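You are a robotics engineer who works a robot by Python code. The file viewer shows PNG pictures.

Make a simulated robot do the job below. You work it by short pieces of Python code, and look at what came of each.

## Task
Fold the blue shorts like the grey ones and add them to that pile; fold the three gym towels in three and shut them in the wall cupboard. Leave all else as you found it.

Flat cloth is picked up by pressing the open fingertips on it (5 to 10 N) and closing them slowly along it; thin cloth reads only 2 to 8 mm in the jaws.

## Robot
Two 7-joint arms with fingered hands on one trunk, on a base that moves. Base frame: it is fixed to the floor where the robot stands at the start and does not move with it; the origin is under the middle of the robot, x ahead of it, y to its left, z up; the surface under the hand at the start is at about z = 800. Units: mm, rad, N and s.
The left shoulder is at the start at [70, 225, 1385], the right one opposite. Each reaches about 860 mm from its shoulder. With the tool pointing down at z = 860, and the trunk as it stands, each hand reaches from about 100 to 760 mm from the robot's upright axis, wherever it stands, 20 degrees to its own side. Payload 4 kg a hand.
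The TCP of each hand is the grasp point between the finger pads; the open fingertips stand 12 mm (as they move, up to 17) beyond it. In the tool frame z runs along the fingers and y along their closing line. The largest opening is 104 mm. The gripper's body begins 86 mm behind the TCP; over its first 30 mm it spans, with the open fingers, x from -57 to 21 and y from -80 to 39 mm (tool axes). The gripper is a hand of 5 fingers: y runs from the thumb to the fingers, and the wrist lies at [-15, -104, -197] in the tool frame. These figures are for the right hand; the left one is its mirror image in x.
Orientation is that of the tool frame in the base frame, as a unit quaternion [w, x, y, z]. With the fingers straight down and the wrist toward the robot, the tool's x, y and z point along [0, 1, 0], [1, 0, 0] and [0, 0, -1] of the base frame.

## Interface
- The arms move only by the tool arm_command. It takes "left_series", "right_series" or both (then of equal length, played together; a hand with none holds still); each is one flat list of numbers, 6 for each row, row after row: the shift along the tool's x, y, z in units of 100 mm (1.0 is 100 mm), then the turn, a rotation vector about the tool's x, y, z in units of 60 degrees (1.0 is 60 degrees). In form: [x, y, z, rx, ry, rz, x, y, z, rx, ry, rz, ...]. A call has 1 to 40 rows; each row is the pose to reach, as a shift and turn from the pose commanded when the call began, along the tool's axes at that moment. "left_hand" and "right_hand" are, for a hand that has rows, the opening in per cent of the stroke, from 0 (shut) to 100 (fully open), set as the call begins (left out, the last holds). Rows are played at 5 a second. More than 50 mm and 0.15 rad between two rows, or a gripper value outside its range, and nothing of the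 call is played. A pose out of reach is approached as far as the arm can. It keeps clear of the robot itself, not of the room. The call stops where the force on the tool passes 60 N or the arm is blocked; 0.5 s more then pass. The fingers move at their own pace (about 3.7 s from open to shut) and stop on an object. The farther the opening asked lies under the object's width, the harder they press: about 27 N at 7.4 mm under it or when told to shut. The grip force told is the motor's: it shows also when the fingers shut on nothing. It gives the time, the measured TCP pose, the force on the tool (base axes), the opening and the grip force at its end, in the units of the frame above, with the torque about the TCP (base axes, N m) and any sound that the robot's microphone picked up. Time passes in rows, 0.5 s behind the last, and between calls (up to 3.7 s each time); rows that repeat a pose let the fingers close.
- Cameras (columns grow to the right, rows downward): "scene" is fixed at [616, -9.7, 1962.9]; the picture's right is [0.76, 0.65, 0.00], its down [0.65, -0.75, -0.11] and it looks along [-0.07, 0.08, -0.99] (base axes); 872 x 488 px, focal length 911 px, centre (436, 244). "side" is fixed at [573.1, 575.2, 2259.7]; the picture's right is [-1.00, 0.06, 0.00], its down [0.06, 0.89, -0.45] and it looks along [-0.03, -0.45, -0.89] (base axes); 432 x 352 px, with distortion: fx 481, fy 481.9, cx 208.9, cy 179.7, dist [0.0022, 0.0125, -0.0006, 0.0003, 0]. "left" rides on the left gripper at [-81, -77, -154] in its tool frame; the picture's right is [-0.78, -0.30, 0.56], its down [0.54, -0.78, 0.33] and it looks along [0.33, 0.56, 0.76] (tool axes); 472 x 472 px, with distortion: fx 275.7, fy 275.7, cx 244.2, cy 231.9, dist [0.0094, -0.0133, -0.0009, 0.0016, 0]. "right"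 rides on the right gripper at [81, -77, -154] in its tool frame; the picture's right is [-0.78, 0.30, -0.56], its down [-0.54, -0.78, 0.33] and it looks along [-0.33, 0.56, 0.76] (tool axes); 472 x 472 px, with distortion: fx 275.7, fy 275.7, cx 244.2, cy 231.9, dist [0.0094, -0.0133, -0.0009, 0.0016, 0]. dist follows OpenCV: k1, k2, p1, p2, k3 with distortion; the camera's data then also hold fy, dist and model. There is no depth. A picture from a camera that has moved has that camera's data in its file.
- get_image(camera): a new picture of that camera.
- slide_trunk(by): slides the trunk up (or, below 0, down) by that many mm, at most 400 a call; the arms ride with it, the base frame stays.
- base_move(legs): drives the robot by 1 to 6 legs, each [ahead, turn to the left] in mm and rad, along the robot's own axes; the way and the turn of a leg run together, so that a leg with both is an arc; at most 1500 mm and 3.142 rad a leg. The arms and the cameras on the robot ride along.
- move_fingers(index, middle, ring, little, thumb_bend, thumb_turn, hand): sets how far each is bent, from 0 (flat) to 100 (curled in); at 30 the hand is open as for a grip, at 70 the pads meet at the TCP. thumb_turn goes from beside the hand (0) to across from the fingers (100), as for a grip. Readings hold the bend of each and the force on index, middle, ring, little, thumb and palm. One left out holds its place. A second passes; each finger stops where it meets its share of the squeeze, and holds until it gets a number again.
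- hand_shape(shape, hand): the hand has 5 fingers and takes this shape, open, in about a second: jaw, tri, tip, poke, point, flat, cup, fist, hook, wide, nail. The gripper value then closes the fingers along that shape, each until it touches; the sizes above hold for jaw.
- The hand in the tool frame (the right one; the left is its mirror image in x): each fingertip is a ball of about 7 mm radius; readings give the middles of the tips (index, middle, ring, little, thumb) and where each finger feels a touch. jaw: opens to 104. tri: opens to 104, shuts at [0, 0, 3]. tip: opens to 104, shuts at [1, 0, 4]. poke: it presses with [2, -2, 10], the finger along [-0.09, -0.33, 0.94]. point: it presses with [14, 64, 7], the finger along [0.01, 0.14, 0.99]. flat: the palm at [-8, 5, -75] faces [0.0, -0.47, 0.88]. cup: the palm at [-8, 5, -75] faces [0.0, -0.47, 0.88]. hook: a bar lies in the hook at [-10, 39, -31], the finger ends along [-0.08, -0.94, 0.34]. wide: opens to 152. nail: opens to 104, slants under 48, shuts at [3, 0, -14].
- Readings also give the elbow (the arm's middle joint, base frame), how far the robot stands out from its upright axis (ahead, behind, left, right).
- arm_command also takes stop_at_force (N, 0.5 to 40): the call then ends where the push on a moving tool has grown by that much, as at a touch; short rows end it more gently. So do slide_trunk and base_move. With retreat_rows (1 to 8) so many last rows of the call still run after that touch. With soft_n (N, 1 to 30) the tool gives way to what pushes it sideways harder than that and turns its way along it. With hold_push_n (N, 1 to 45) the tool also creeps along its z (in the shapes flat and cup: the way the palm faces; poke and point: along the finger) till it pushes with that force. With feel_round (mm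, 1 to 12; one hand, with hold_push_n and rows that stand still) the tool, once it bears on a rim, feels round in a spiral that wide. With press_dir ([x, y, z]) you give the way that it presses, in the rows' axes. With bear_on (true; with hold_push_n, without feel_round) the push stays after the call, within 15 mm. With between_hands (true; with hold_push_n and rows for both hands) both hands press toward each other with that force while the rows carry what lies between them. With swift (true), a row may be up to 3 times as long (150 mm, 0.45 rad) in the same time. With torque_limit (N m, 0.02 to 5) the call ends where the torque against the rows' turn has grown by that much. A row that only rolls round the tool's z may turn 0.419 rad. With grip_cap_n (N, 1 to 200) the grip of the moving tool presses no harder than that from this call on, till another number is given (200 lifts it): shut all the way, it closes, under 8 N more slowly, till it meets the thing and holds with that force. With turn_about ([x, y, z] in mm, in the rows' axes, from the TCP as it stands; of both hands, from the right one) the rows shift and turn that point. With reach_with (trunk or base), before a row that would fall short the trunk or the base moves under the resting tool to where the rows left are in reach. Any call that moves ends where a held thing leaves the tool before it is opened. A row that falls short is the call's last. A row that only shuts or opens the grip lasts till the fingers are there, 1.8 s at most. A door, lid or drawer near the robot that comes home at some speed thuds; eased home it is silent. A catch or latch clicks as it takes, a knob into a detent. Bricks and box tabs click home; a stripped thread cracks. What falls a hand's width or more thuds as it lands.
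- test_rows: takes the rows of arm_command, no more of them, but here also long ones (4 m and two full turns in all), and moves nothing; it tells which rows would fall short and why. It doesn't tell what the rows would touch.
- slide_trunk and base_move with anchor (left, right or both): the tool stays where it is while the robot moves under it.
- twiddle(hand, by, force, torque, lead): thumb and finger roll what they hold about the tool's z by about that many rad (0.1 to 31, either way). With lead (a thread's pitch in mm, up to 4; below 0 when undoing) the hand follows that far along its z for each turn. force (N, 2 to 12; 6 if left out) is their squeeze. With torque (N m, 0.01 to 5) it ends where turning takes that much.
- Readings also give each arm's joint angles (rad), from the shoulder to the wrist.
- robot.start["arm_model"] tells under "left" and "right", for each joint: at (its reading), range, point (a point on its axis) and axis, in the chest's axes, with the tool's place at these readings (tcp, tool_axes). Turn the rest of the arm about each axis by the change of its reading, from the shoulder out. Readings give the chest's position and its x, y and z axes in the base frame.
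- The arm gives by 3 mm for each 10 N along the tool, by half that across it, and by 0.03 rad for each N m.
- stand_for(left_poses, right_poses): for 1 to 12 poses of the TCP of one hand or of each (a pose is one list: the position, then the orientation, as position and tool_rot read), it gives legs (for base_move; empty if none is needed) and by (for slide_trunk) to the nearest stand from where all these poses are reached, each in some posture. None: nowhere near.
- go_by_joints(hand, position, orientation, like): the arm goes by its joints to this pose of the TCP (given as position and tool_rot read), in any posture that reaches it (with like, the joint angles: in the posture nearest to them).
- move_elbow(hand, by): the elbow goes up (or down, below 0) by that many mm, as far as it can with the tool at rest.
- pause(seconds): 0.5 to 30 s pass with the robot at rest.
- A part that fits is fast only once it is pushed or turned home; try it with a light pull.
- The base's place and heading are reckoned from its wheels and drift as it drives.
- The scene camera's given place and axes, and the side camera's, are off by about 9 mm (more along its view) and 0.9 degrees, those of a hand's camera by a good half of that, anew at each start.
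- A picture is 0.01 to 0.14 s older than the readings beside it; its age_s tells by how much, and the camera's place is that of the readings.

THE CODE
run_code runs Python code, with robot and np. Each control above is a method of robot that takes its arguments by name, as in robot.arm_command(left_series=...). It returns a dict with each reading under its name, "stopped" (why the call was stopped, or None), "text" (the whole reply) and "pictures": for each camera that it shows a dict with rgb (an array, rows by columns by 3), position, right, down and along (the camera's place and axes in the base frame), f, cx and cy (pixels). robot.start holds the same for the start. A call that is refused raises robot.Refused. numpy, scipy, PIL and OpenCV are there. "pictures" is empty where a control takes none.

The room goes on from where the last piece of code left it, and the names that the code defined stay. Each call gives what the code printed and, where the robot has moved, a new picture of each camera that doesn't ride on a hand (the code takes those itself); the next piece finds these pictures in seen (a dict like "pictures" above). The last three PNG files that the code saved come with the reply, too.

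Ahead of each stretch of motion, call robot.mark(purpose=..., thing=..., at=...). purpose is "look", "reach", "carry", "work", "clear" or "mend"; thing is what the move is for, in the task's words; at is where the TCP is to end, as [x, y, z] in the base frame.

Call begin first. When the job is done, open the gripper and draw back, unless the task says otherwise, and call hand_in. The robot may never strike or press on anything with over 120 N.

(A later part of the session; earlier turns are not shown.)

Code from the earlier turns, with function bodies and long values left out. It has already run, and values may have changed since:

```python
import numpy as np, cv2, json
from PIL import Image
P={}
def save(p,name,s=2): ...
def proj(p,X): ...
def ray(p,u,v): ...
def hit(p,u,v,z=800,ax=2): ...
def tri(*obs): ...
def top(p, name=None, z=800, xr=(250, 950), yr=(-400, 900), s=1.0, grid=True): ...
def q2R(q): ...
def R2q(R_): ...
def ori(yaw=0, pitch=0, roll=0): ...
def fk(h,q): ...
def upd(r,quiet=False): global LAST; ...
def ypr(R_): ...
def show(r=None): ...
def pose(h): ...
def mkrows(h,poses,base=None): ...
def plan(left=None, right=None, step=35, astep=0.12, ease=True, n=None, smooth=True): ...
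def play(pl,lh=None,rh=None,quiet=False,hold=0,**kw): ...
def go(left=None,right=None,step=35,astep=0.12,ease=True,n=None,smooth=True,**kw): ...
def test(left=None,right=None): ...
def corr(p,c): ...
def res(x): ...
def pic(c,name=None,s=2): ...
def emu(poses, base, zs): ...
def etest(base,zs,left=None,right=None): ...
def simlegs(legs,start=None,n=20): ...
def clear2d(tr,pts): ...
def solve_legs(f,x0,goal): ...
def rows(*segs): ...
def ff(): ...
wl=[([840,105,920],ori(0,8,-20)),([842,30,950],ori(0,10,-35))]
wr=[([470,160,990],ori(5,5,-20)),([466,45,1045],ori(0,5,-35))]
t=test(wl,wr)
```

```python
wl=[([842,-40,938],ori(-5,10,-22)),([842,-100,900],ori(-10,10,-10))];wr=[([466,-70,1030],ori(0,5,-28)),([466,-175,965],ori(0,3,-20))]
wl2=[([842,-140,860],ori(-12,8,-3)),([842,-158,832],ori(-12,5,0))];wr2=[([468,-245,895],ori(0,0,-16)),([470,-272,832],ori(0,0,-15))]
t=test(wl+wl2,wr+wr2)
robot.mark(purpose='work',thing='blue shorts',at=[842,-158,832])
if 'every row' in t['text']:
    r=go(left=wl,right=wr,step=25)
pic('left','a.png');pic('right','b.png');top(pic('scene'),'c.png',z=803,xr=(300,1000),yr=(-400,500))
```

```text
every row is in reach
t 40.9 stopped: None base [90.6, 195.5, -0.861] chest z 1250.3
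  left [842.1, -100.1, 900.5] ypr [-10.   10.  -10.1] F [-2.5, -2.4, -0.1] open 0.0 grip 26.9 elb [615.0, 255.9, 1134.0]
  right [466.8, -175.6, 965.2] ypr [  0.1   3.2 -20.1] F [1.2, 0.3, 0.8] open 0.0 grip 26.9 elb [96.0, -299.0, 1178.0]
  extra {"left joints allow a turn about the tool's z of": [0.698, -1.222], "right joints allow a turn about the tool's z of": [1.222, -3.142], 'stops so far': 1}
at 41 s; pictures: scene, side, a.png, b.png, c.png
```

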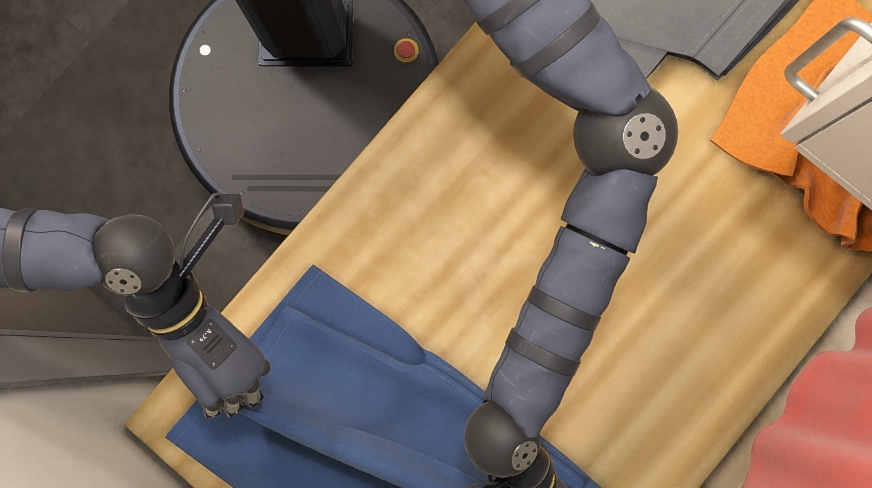

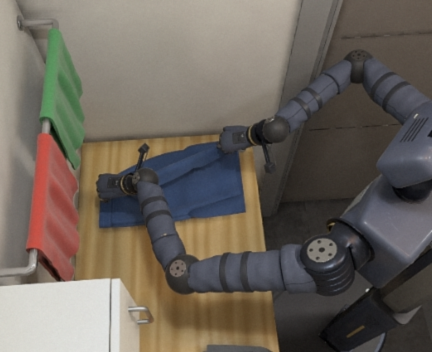

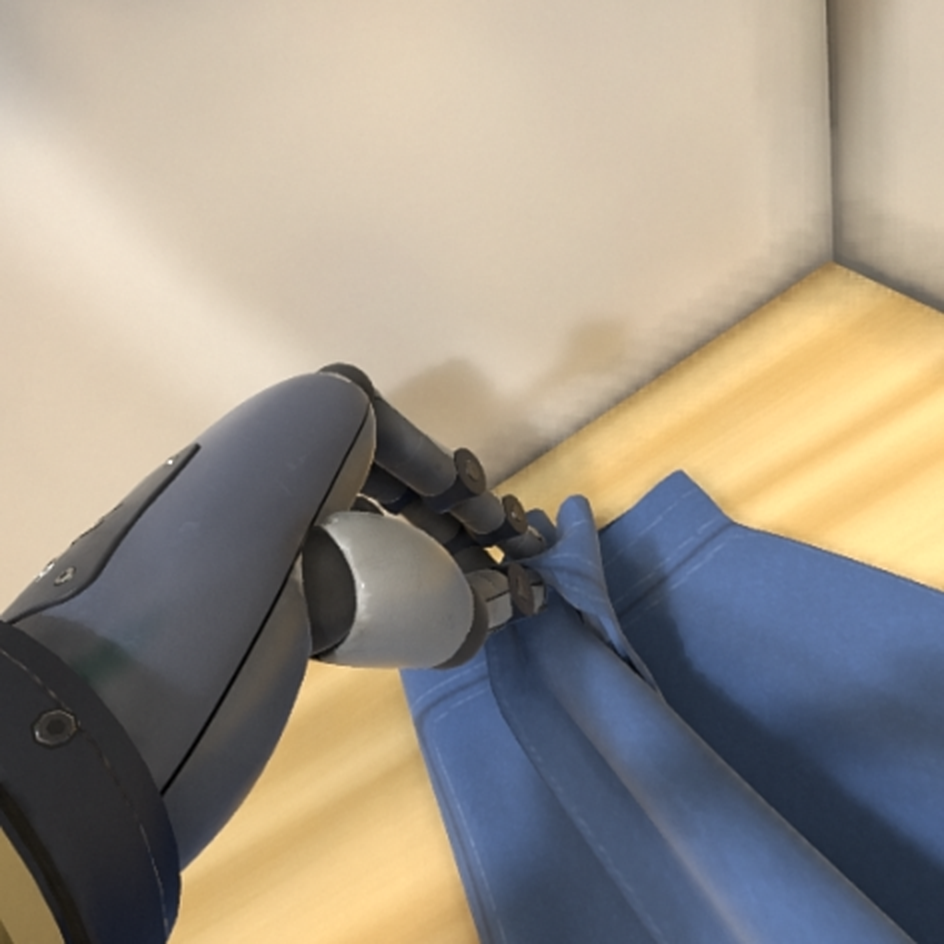

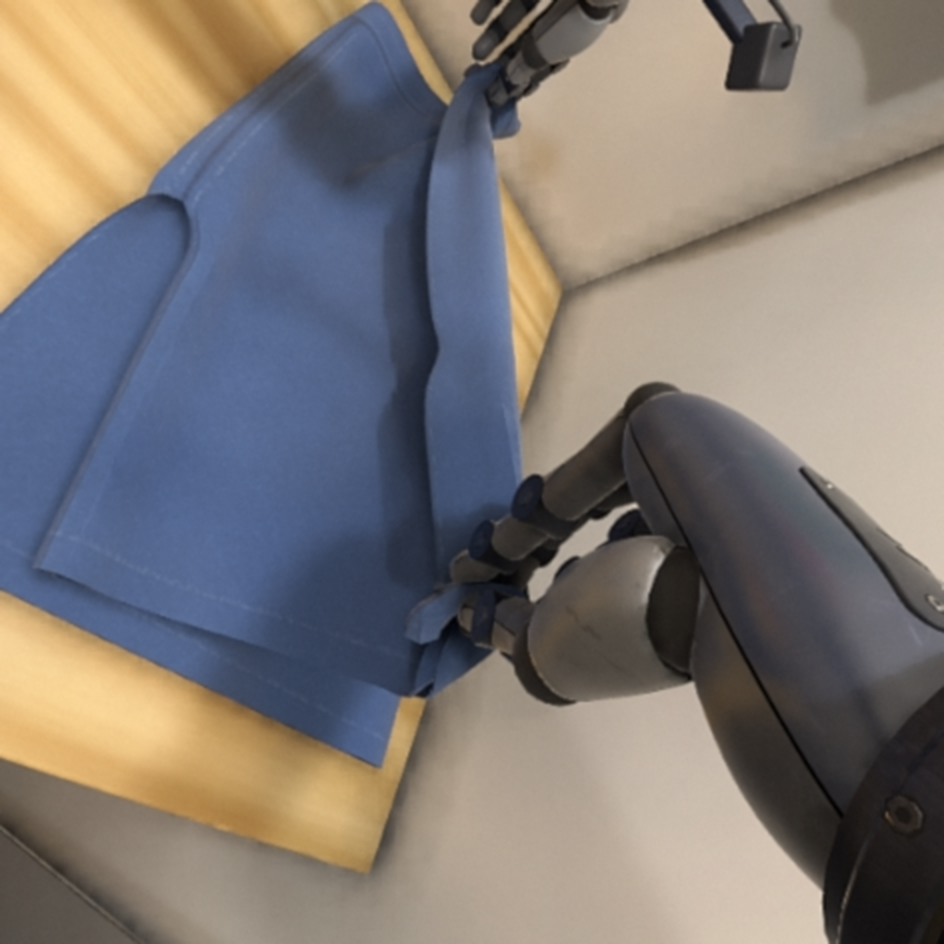

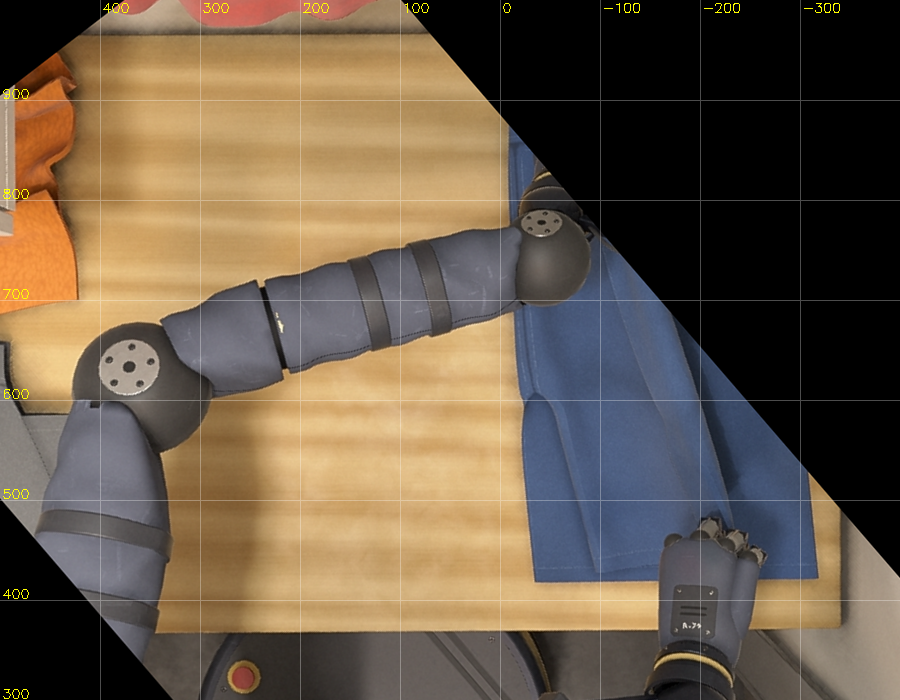

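```python
def shiftcam(p,d):
    q=dict(p);q['position']=p['position']+np.array(d,float);return q
Sx=shiftcam(P['scene'],(-1,7,0));Dx=shiftcam(pic('side'),(-1,7,0));Rr=P['right']
print('upper inner hem',tri((Rr,35/2,567/2),(Sx,288,306)))
print('crotch',tri((Rr,165/2,195/2),(Sx,425,364)))
print('lower outer hem',tri((Rr,381/2,767/2),(Sx,165,437)),hit(Rr,381/2,767/2,803))
print('flap notch',hit(Rr,438/2,350/2,900))
print('table FR',hit(Rr,372/2,872/2),'BR',hit(Rr,562/2,290/2),hit(P['left'],833/2,263/2), 'wR',hit(P['left'],681/2,470/2,811))
save(P['scene']['rgb'][230:488,130:640],'a.png',2.5);save(P['side']['rgb'][110:260,70:290],'b.png',5)
```

```text
upper inner hem (array([429.3, -91.3, 811.2]), [4.0, 4.0])
crotch (array([609.1, -28.4, 806.1]), [1.2, 1.2])
lower outer hem (array([ 421.8, -309.7,  808.8]), [1.1, 1.1]) [ 421.8 -316.1  803. ]
flap notch [ 593.5 -157.1  900. ]
table FR [ 371.7 -340.7  800. ] BR [ 971.2 -339.9  800. ] [ 963.1 -332.   800. ] wR [ 894. -185.  811.]
at 41 s; pictures: a.png, b.png
```

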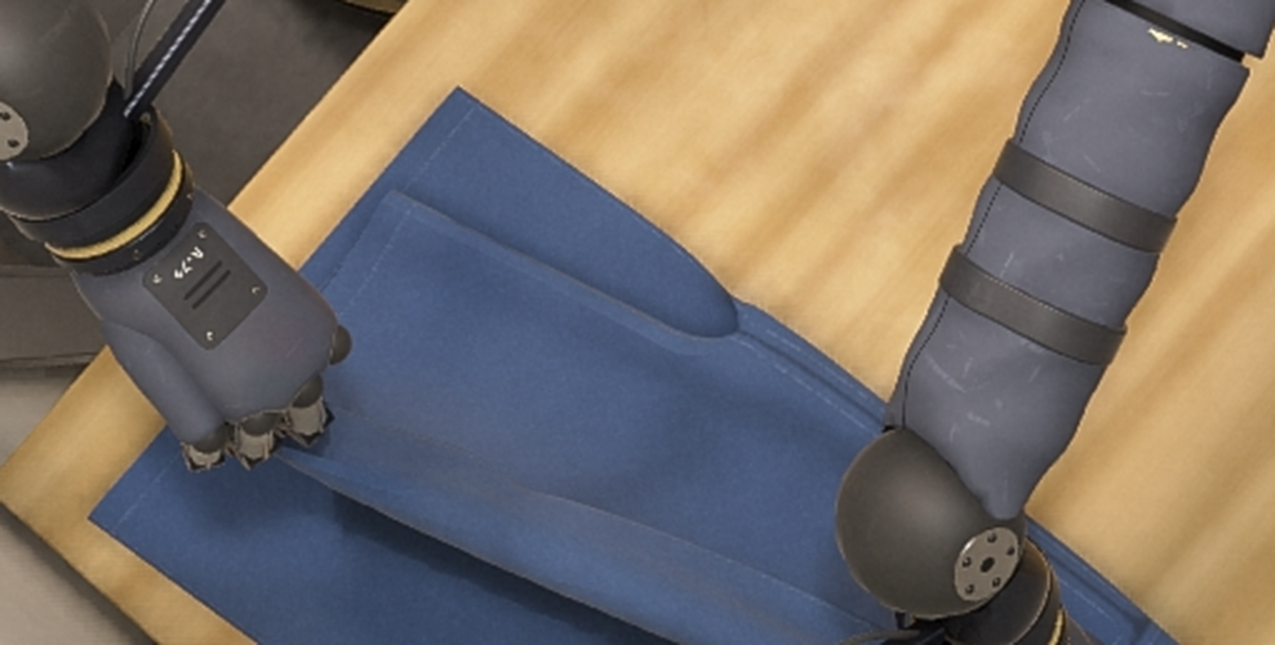

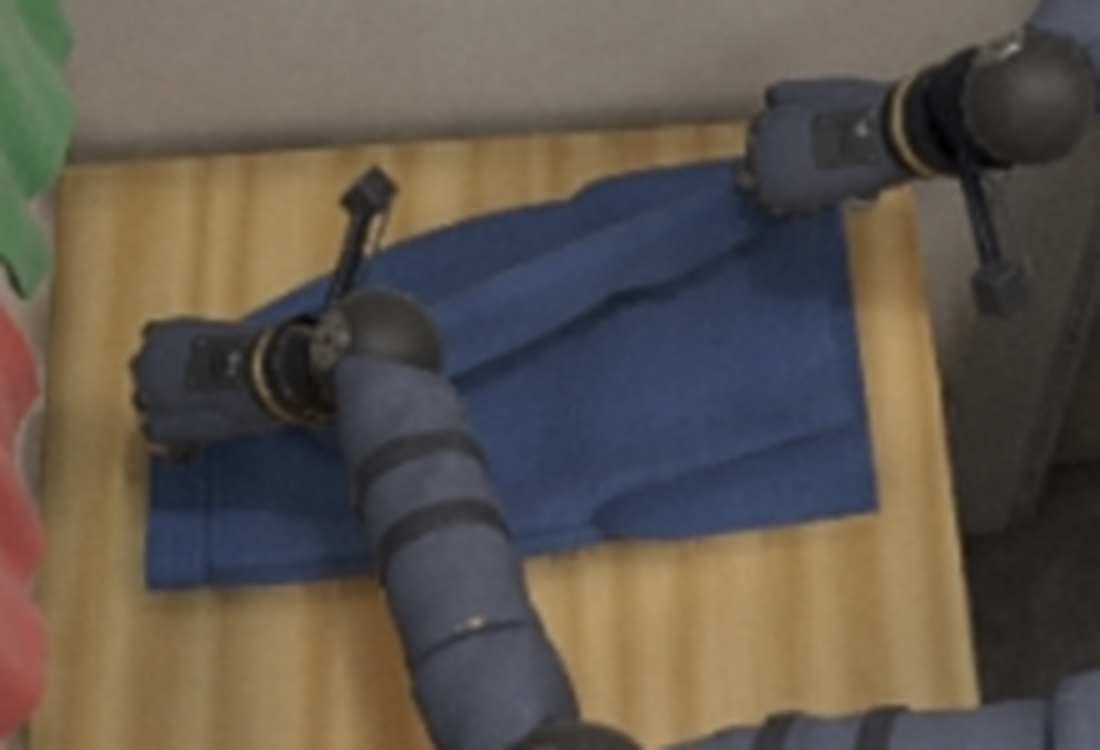

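```python
robot.mark(purpose='mend',thing='blue shorts',at=[842,10,945])
upd(robot.move_elbow(hand='right',by=-130))
wl=[([842,-45,925],ori(-10,8,-3)),([842,12,942],ori(-10,8,0))];wr=[([466,-90,1010],ori(0,5,-10)),([462,5,1035],ori(0,10,0))]
t=test(wl,wr)
if 'every row' in t['text']:
    r=go(left=wl,right=wr,step=25)
pic('left','a.png');pic('right','b.png');top(pic('scene'),'c.png',z=803,xr=(300,1000),yr=(-400,500))
```

```text
t 42.4 stopped: None base [90.6, 195.5, -0.861] chest z 1251.5
  left [841.6, -100.0, 900.4] ypr [-9.9 10.  -9.9] F [-3.0, -1.3, -0.2] open 0.0 grip 27.2 elb [614.0, 256.0, 1135.0]
  right [466.3, -175.3, 964.6] ypr [  0.1   3.1 -20. ] F [1.5, 0.5, 1.3] open 0.0 grip 27.0 elb [80.0, -242.0, 1052.0]
  extra {'stops so far': 1}
every row is in reach
t 44.9 stopped: None base [90.6, 195.5, -0.861] chest z 1250.7
  left [842.2, 12.4, 941.8] ypr [-10.    8.   -0.3] F [-1.4, -0.9, 1.9] open 0.0 grip 26.5 elb [624.0, 343.0, 1174.0]
  right [462.3, 6.2, 1035.4] ypr [-0.3  9.9 -0.3] F [1.7, -1.4, 0.1] open 0.0 grip 26.8 elb [140.0, -175.0, 1028.0]
  extra {"left joints allow a turn about the tool's z of": [2.094, -1.745], "right joints allow a turn about the tool's z of": [0.698, -2.967], 'stops so far': 1}
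at 46 s; pictures: scene, side, a.png, b.png, c.png
```

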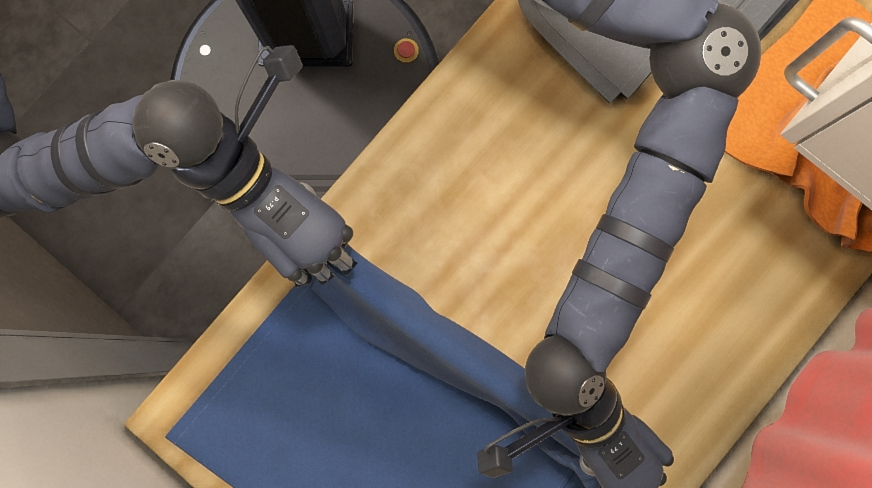

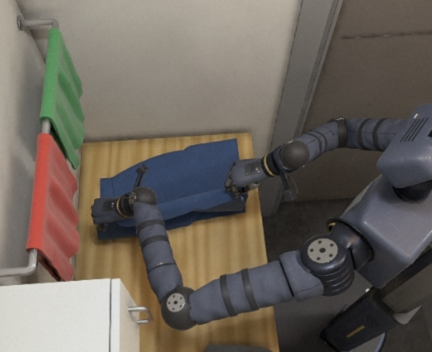

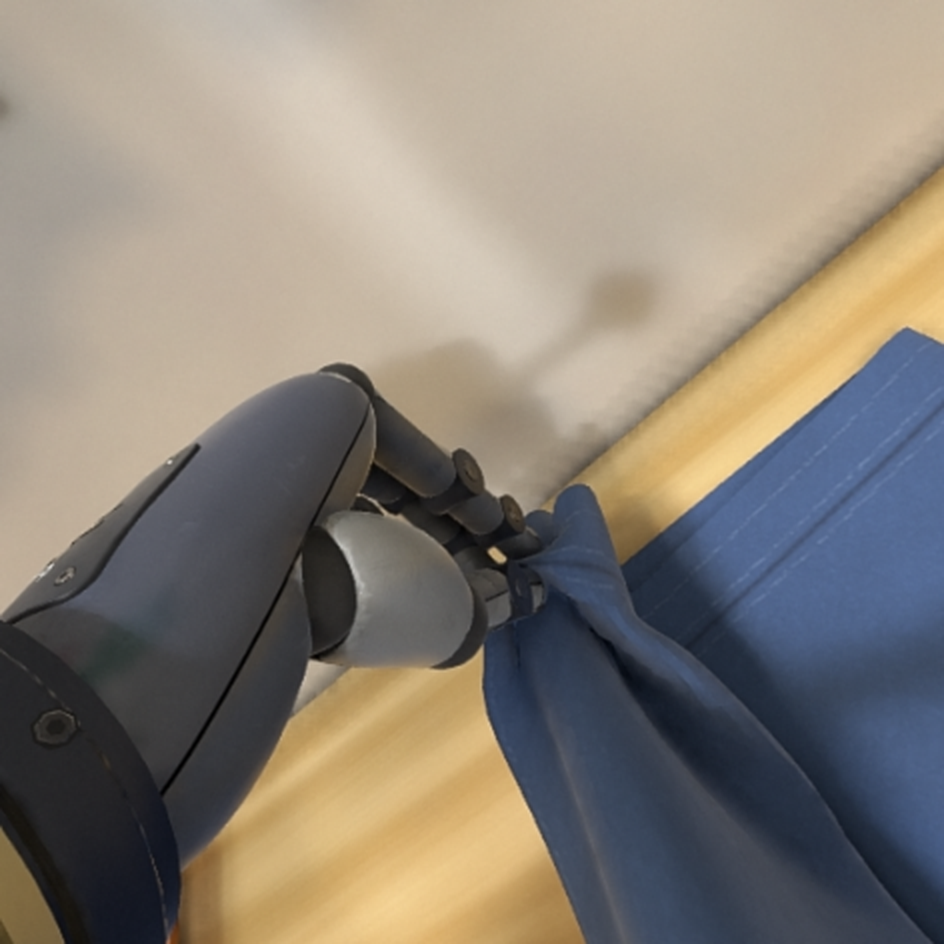

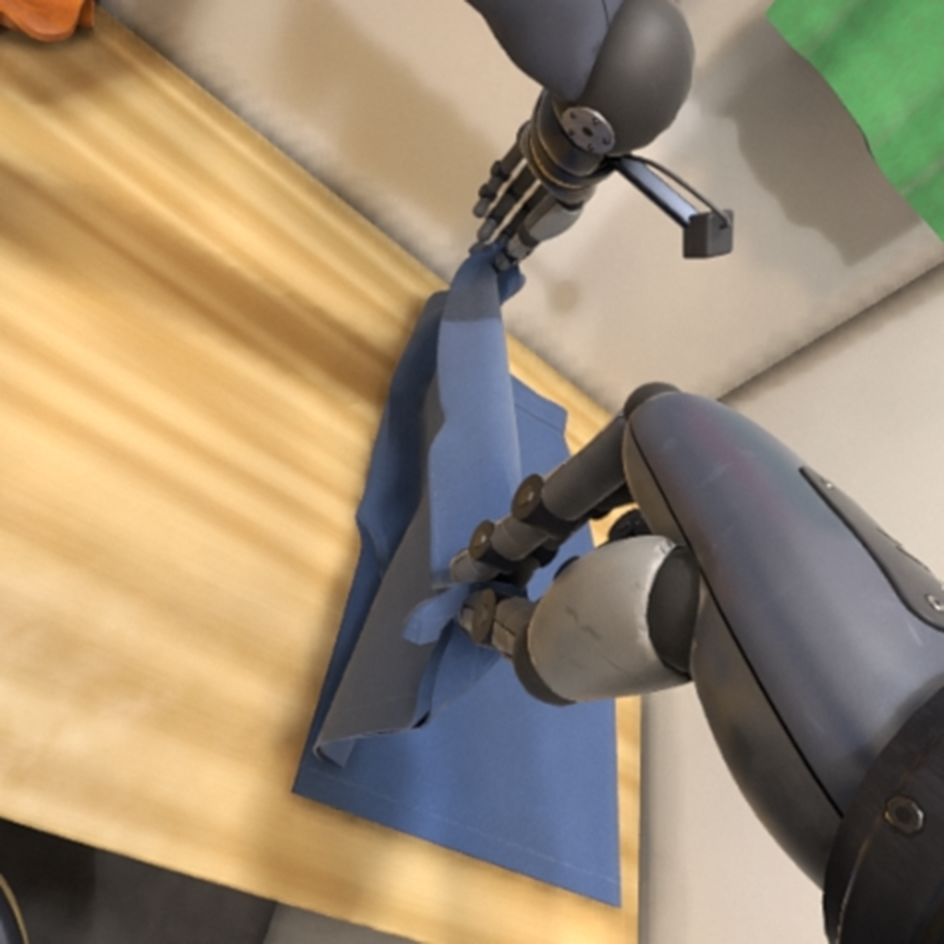

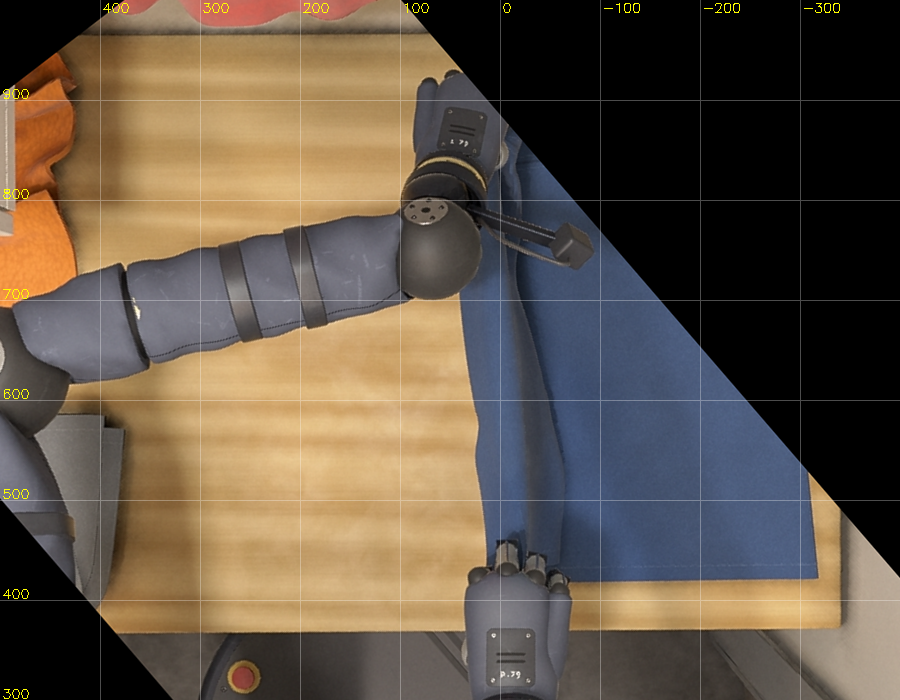

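```python
robot.mark(purpose='work',thing='blue shorts',at=[842,-85,875])
wl=[([842,12,946],ori(-10,8,0)),([842,-5,932],ori(-10,8,3)),([842,-45,908],ori(-10,8,8)),([842,-85,875],ori(-10,8,12))]
wr=[([456,60,1045],ori(0,10,0)),([456,25,1012],ori(0,10,3)),([458,-50,965],ori(0,8,6)),([460,-130,910],ori(0,5,8))]
t=test(wl,wr)
if 'every row' in t['text']:
    r=go(left=wl,right=wr,step=22)
pic('left','a.png');pic('right','b.png');top(pic('scene'),'c.png',z=803,xr=(300,1000),yr=(-400,500))
```

```text
every row is in reach
t 49.4 stopped: None base [90.6, 195.5, -0.861] chest z 1250.4
  left [842.1, -85.5, 874.0] ypr [-9.8  8.  12.2] F [-3.0, -2.4, 0.4] open 0.0 grip 26.9 elb [602.0, 194.0, 1134.0]
  right [460.4, -130.4, 909.8] ypr [0.3 5.  8.3] F [0.6, 0.4, 0.4] open 0.0 grip 27.2 elb [42.0, -250.0, 1043.0]
  extra {"left joints allow a turn about the tool's z of": [1.571, -0.698], "right joints allow a turn about the tool's z of": [1.571, -2.967], 'stops so far': 1}
at 50 s; pictures: scene, side, a.png, b.png, c.png
```

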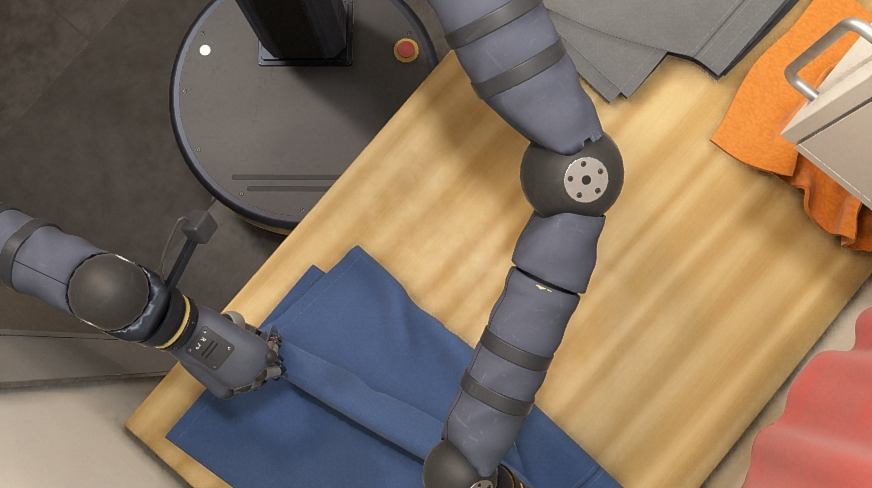

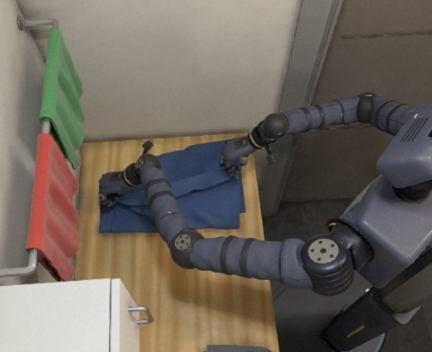

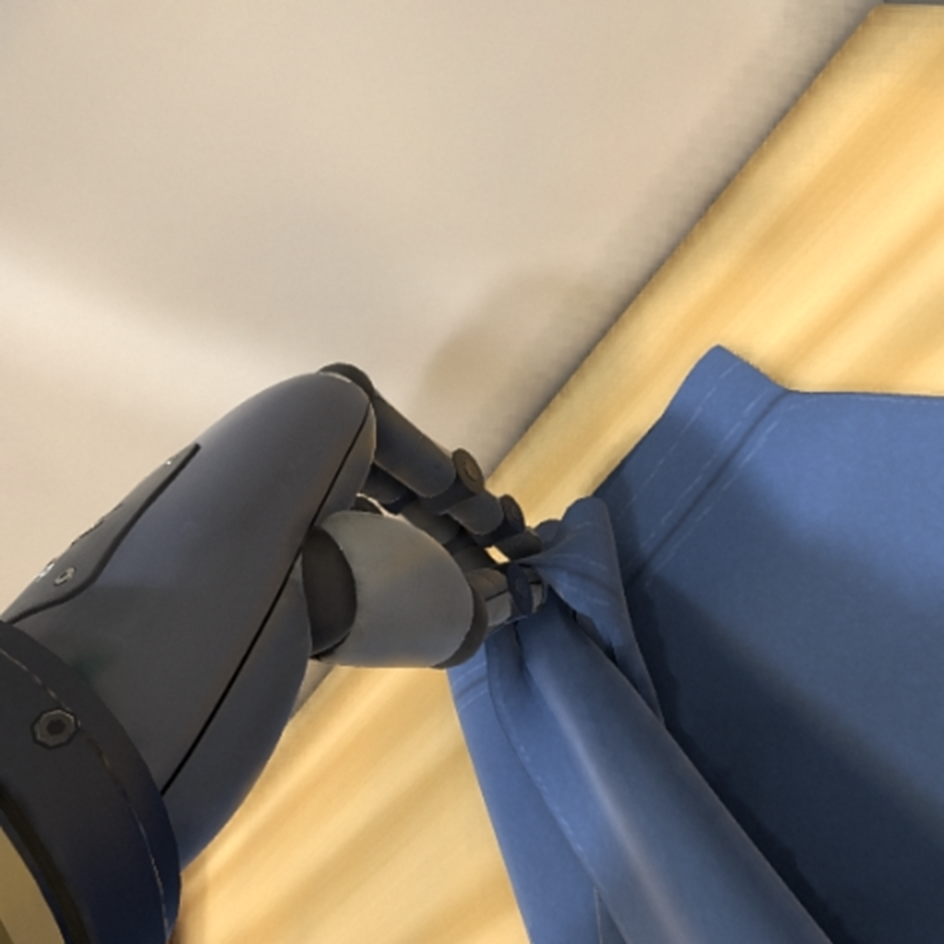

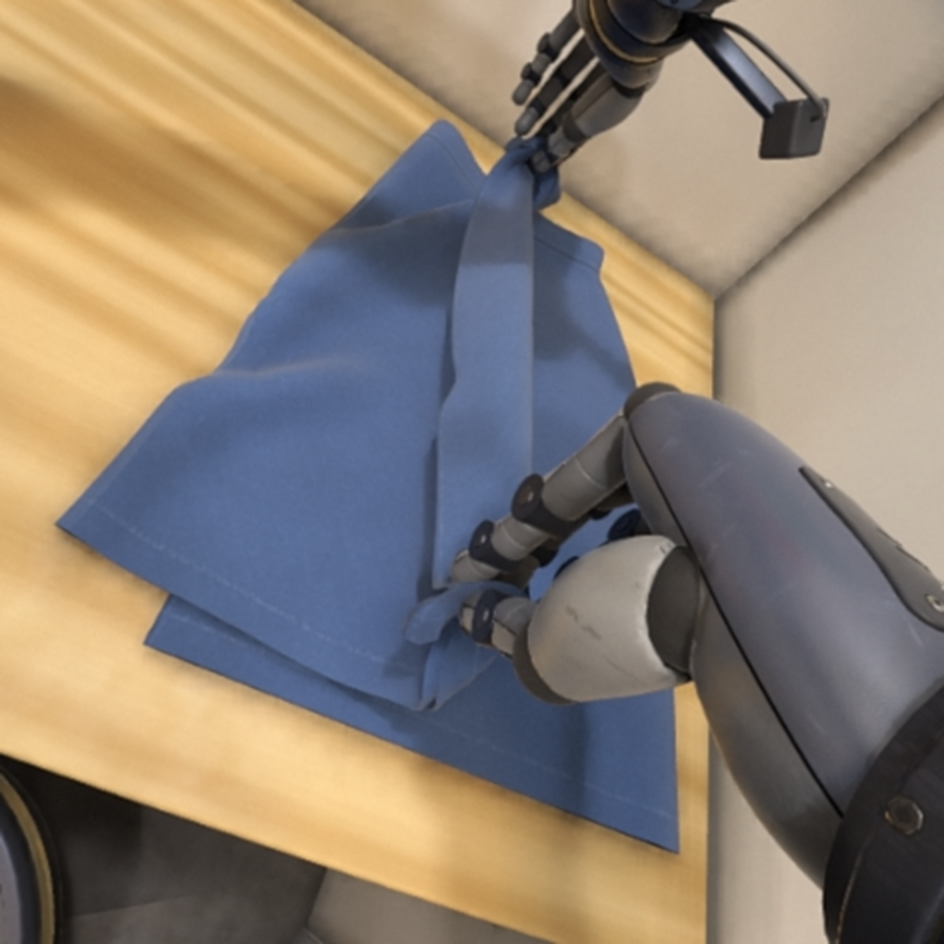

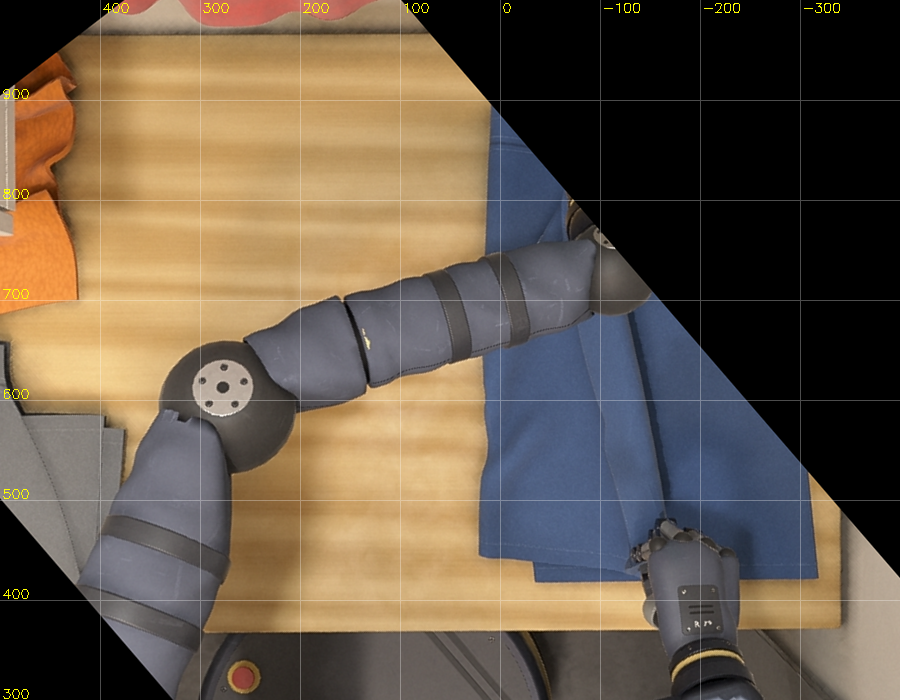

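```python
robot.mark(purpose='work',thing='blue shorts',at=[842,-122,835])
wl=[([842,-108,852],ori(-10,8,12)),([842,-122,835],ori(-10,6,12))]
wr=[([455,-185,865],ori(0,3,8)),([450,-222,836],ori(0,0,6))]
t=test(wl,wr)
if 'every row' in t['text']:
    r=go(left=wl,right=wr,step=18)
pic('left','a.png');pic('right','b.png');top(pic('scene'),'c.png',z=803,xr=(300,1000),yr=(-400,500))
```

```text
every row is in reach
t 51.9 stopped: None base [90.6, 195.5, -0.861] chest z 1250.5
  left [839.4, -122.6, 835.0] ypr [-10.4   6.   11.6] F [-5.7, -3.4, 0.6] open 0.0 grip 27.2 elb [568.0, 133.0, 1119.0]
  right [451.9, -219.5, 837.2] ypr [0.2 0.5 6.3] F [5.8, 2.3, 1.8] open 0.0 grip 26.9 elb [35.0, -256.0, 1047.0]
  extra {"left joints allow a turn about the tool's z of": [1.047, -0.175], "right joints allow a turn about the tool's z of": [2.269, -1.396], 'stops so far': 1}
at 52 s; pictures: scene, side, a.png, b.png, c.png
```

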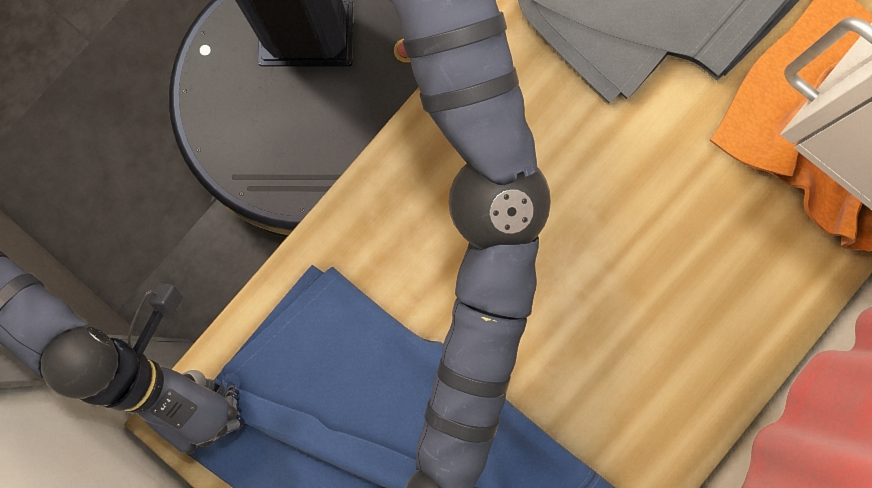

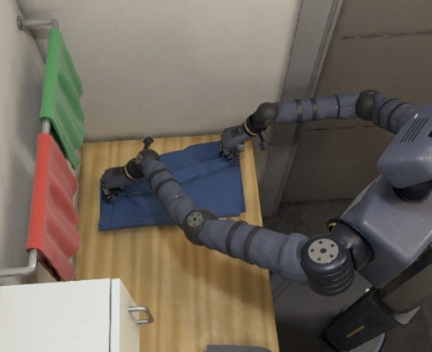

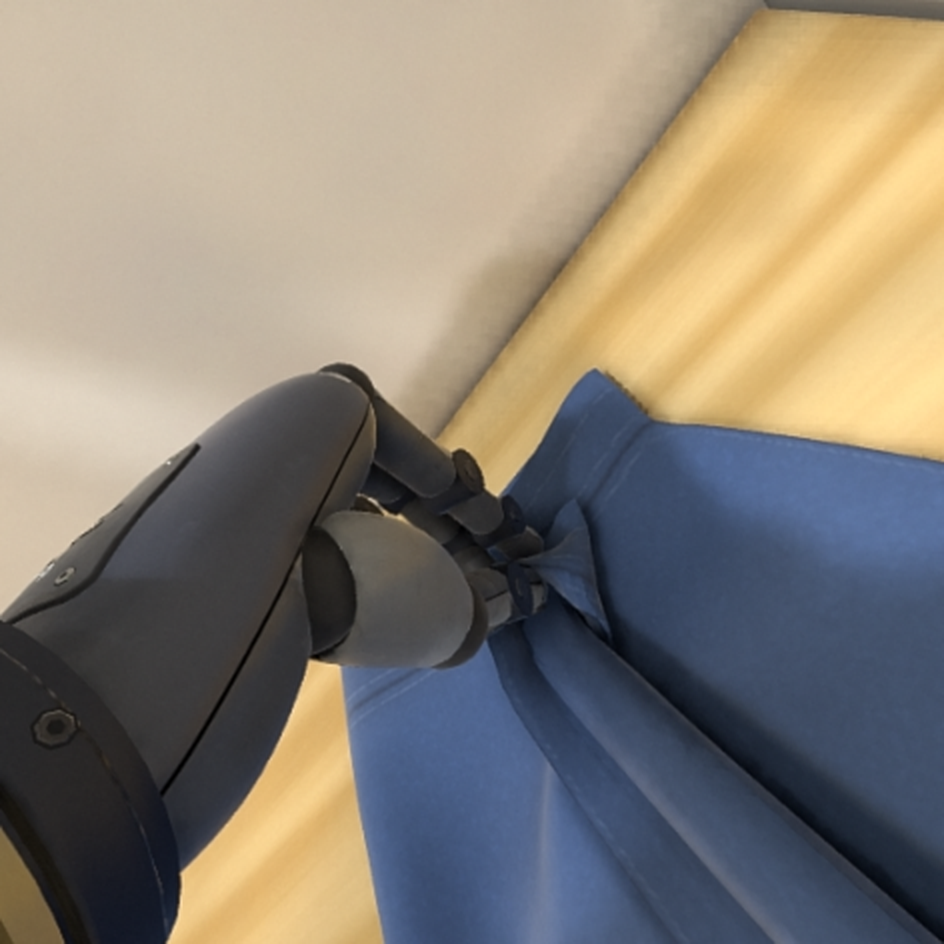

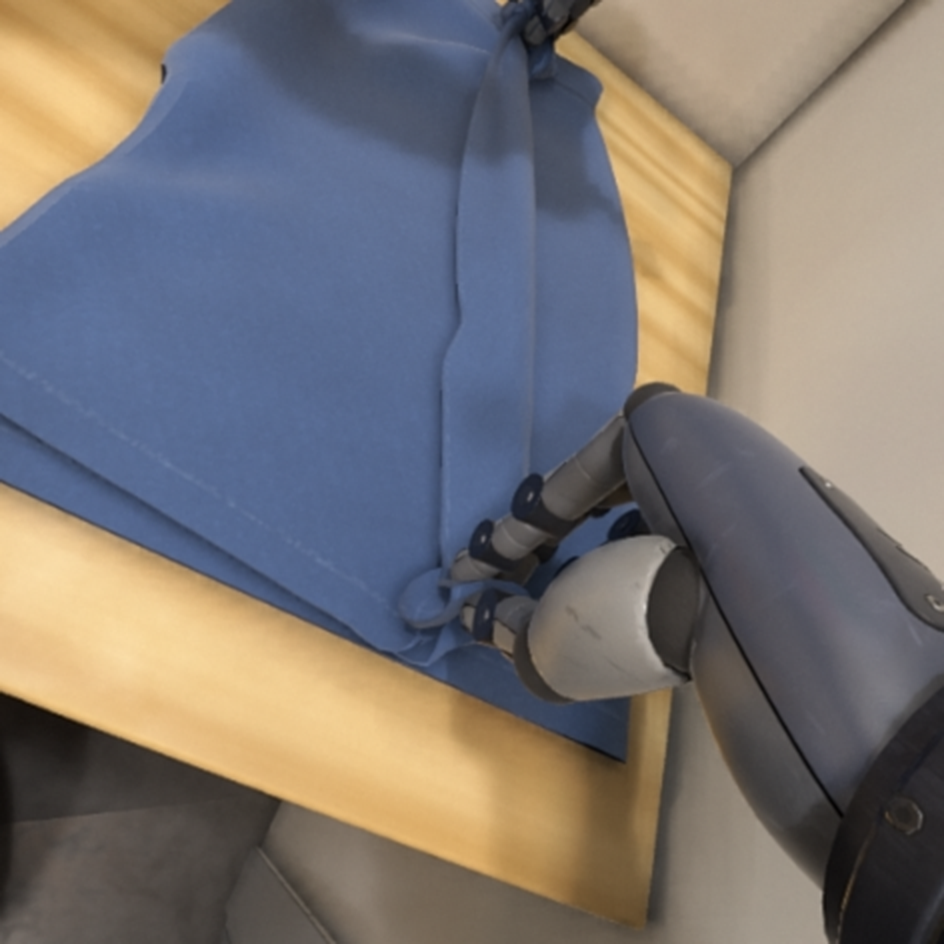

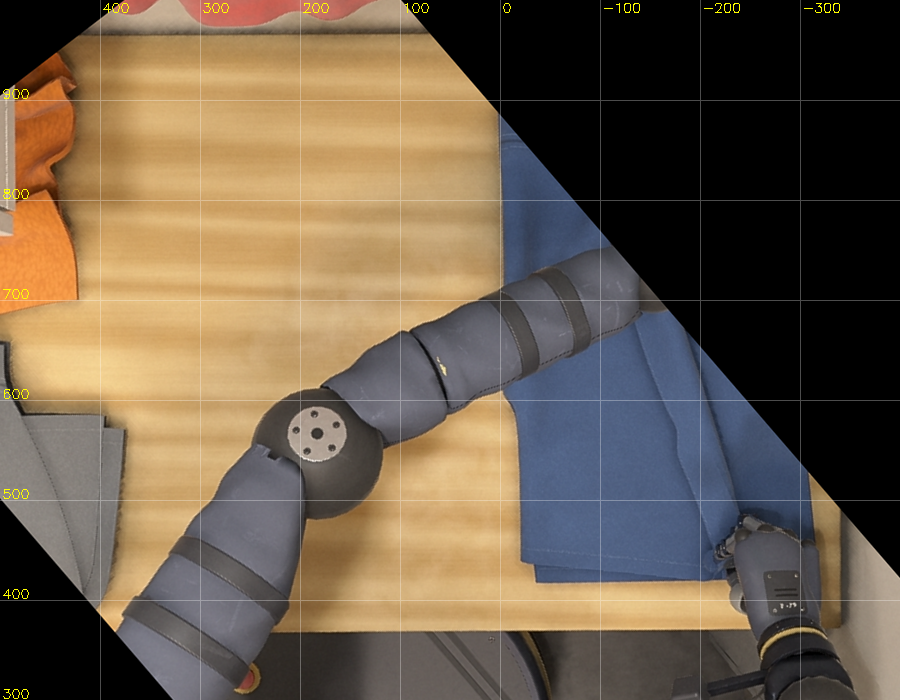

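```python
robot.mark(purpose='clear',thing='blue shorts',at=[830,-125,900])
go(left=[([838,-126,838],ori(-10,6,12))],right=[([462,-230,840],ori(0,0,5))],n=2,quiet=True)
go(left=[([838,-130,842],ori(-10,6,12))],right=[([462,-236,844],ori(0,0,4))],n=7,lh=40,rh=40,quiet=True)
go(left=[([825,-125,900],ori(-10,8,5))],right=[([465,-225,905],ori(0,0,0))],step=25)
pic('left','a.png');pic('right','b.png');top(pic('scene'),'c.png',z=803,xr=(300,1000),yr=(-400,500))
```

```text
t 55.6 stopped: None base [90.6, 195.5, -0.861] chest z 1250.3
  left [823.8, -124.1, 900.3] ypr [-10.    8.3   5.4] F [-0.9, -0.7, -0.7] open 42.0 grip 0.1 elb [603.0, 187.0, 1143.0]
  right [465.1, -225.0, 905.1] ypr [-0.2 -0.2 -0. ] F [-0.1, -0.2, 0.9] open 42.0 grip 0.1 elb [53.0, -272.0, 1077.0]
  extra {"left joints allow a turn about the tool's z of": [1.571, -0.698], "right joints allow a turn about the tool's z of": [2.618, -1.745], 'stops so far': 1}
at 56 s; pictures: scene, side, a.png, b.png, c.png
```

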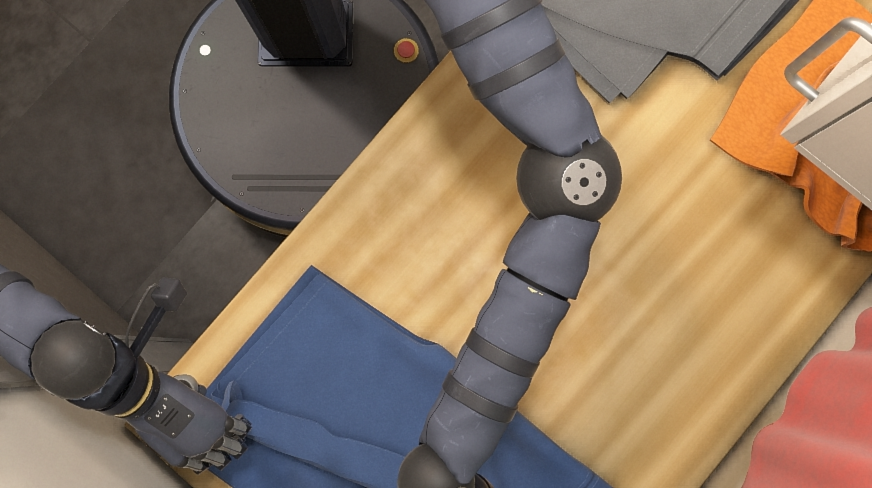

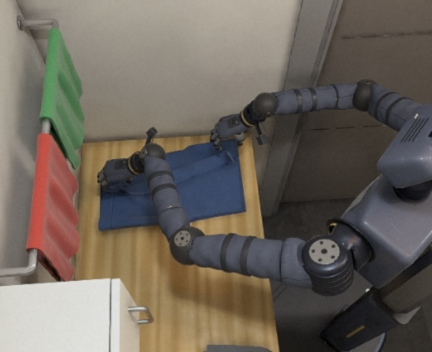

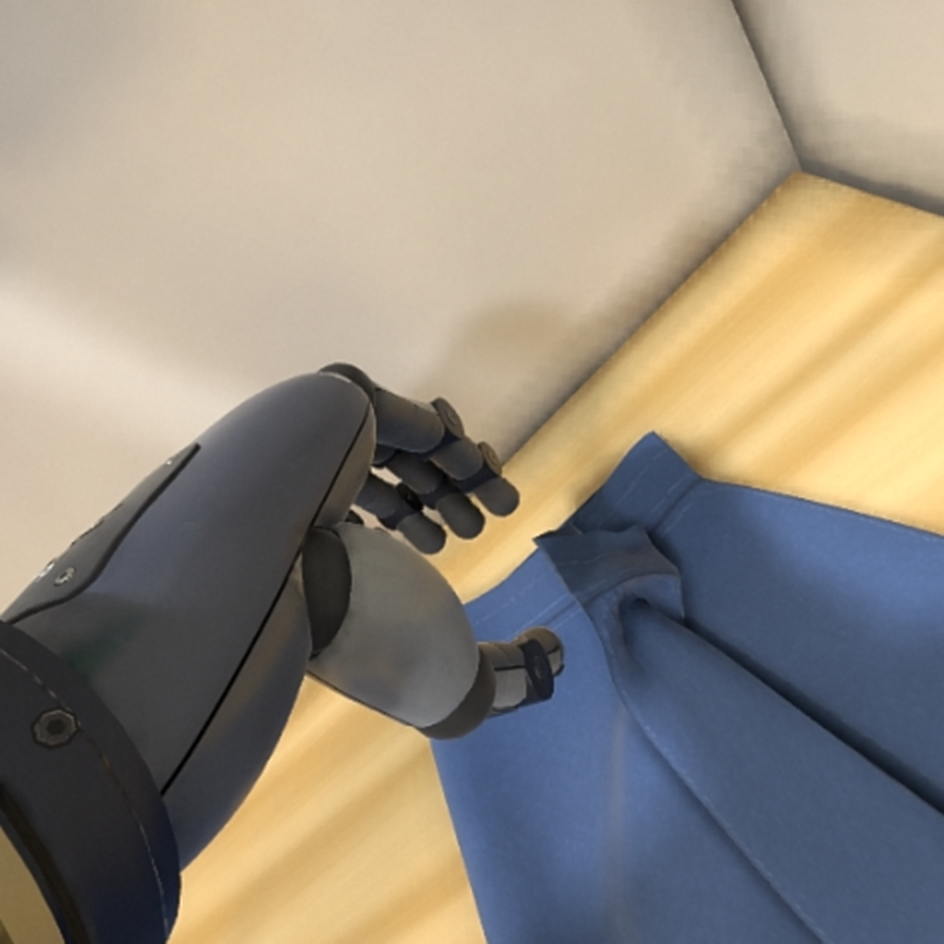

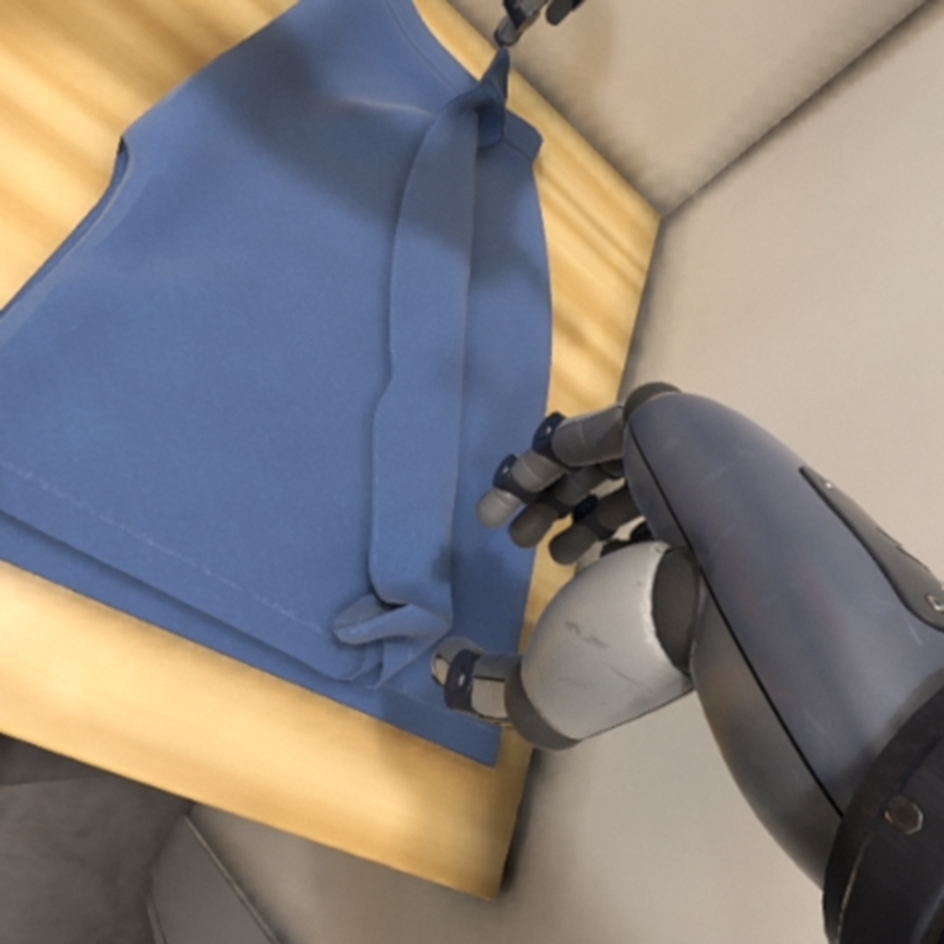

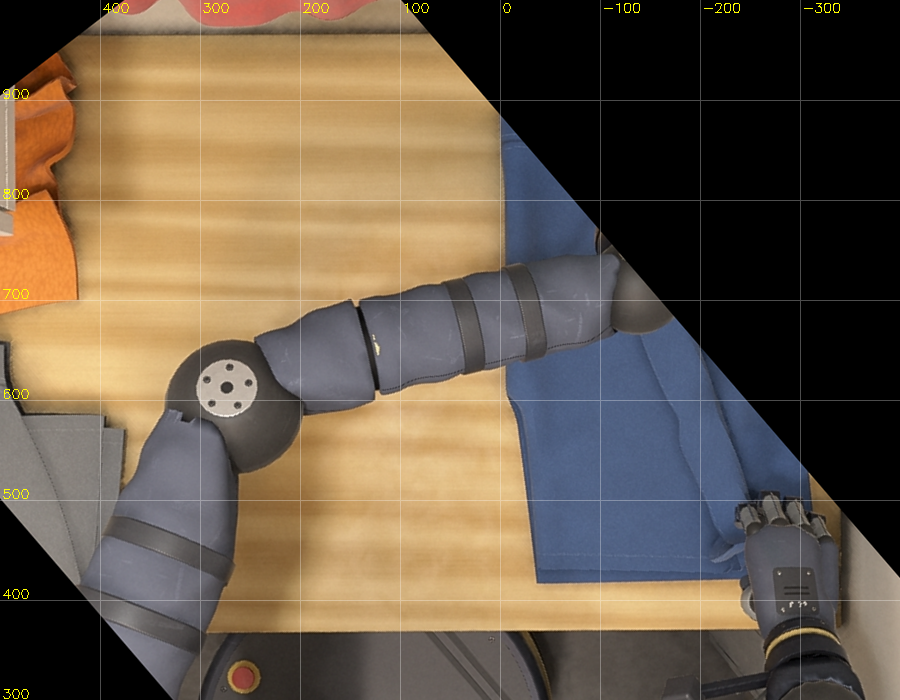

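```python
a=top(P['right'],None,z=812,xr=(380,960),yr=(-360,60),s=1.6);b=top(P['left'],None,z=812,xr=(380,960),yr=(-360,60),s=1.6)
Image.fromarray(np.hstack([a,b])).save('a.png')
print('waist corner',tri((P['left'],535/2,538/2),(P['right'],503/2,48/2)))
Sx=shiftcam(P['scene'],(-1,3,0))
print('hem corner',tri((P['right'],336/2,632/2),(Sx,231,382)))
print('notch',tri((P['right'],392/2,378/2),(Sx,322,421)))
```

```text
waist corner (array([ 857.4, -121.5,  856.6]), [0.1, 0.1])
hem corner (array([ 441.2, -207.4,  820.1]), [0.1, 0.1])
notch (array([ 559.3, -169.7,  837. ]), [2.9, 2.9])
at 56 s; pictures: a.png
```

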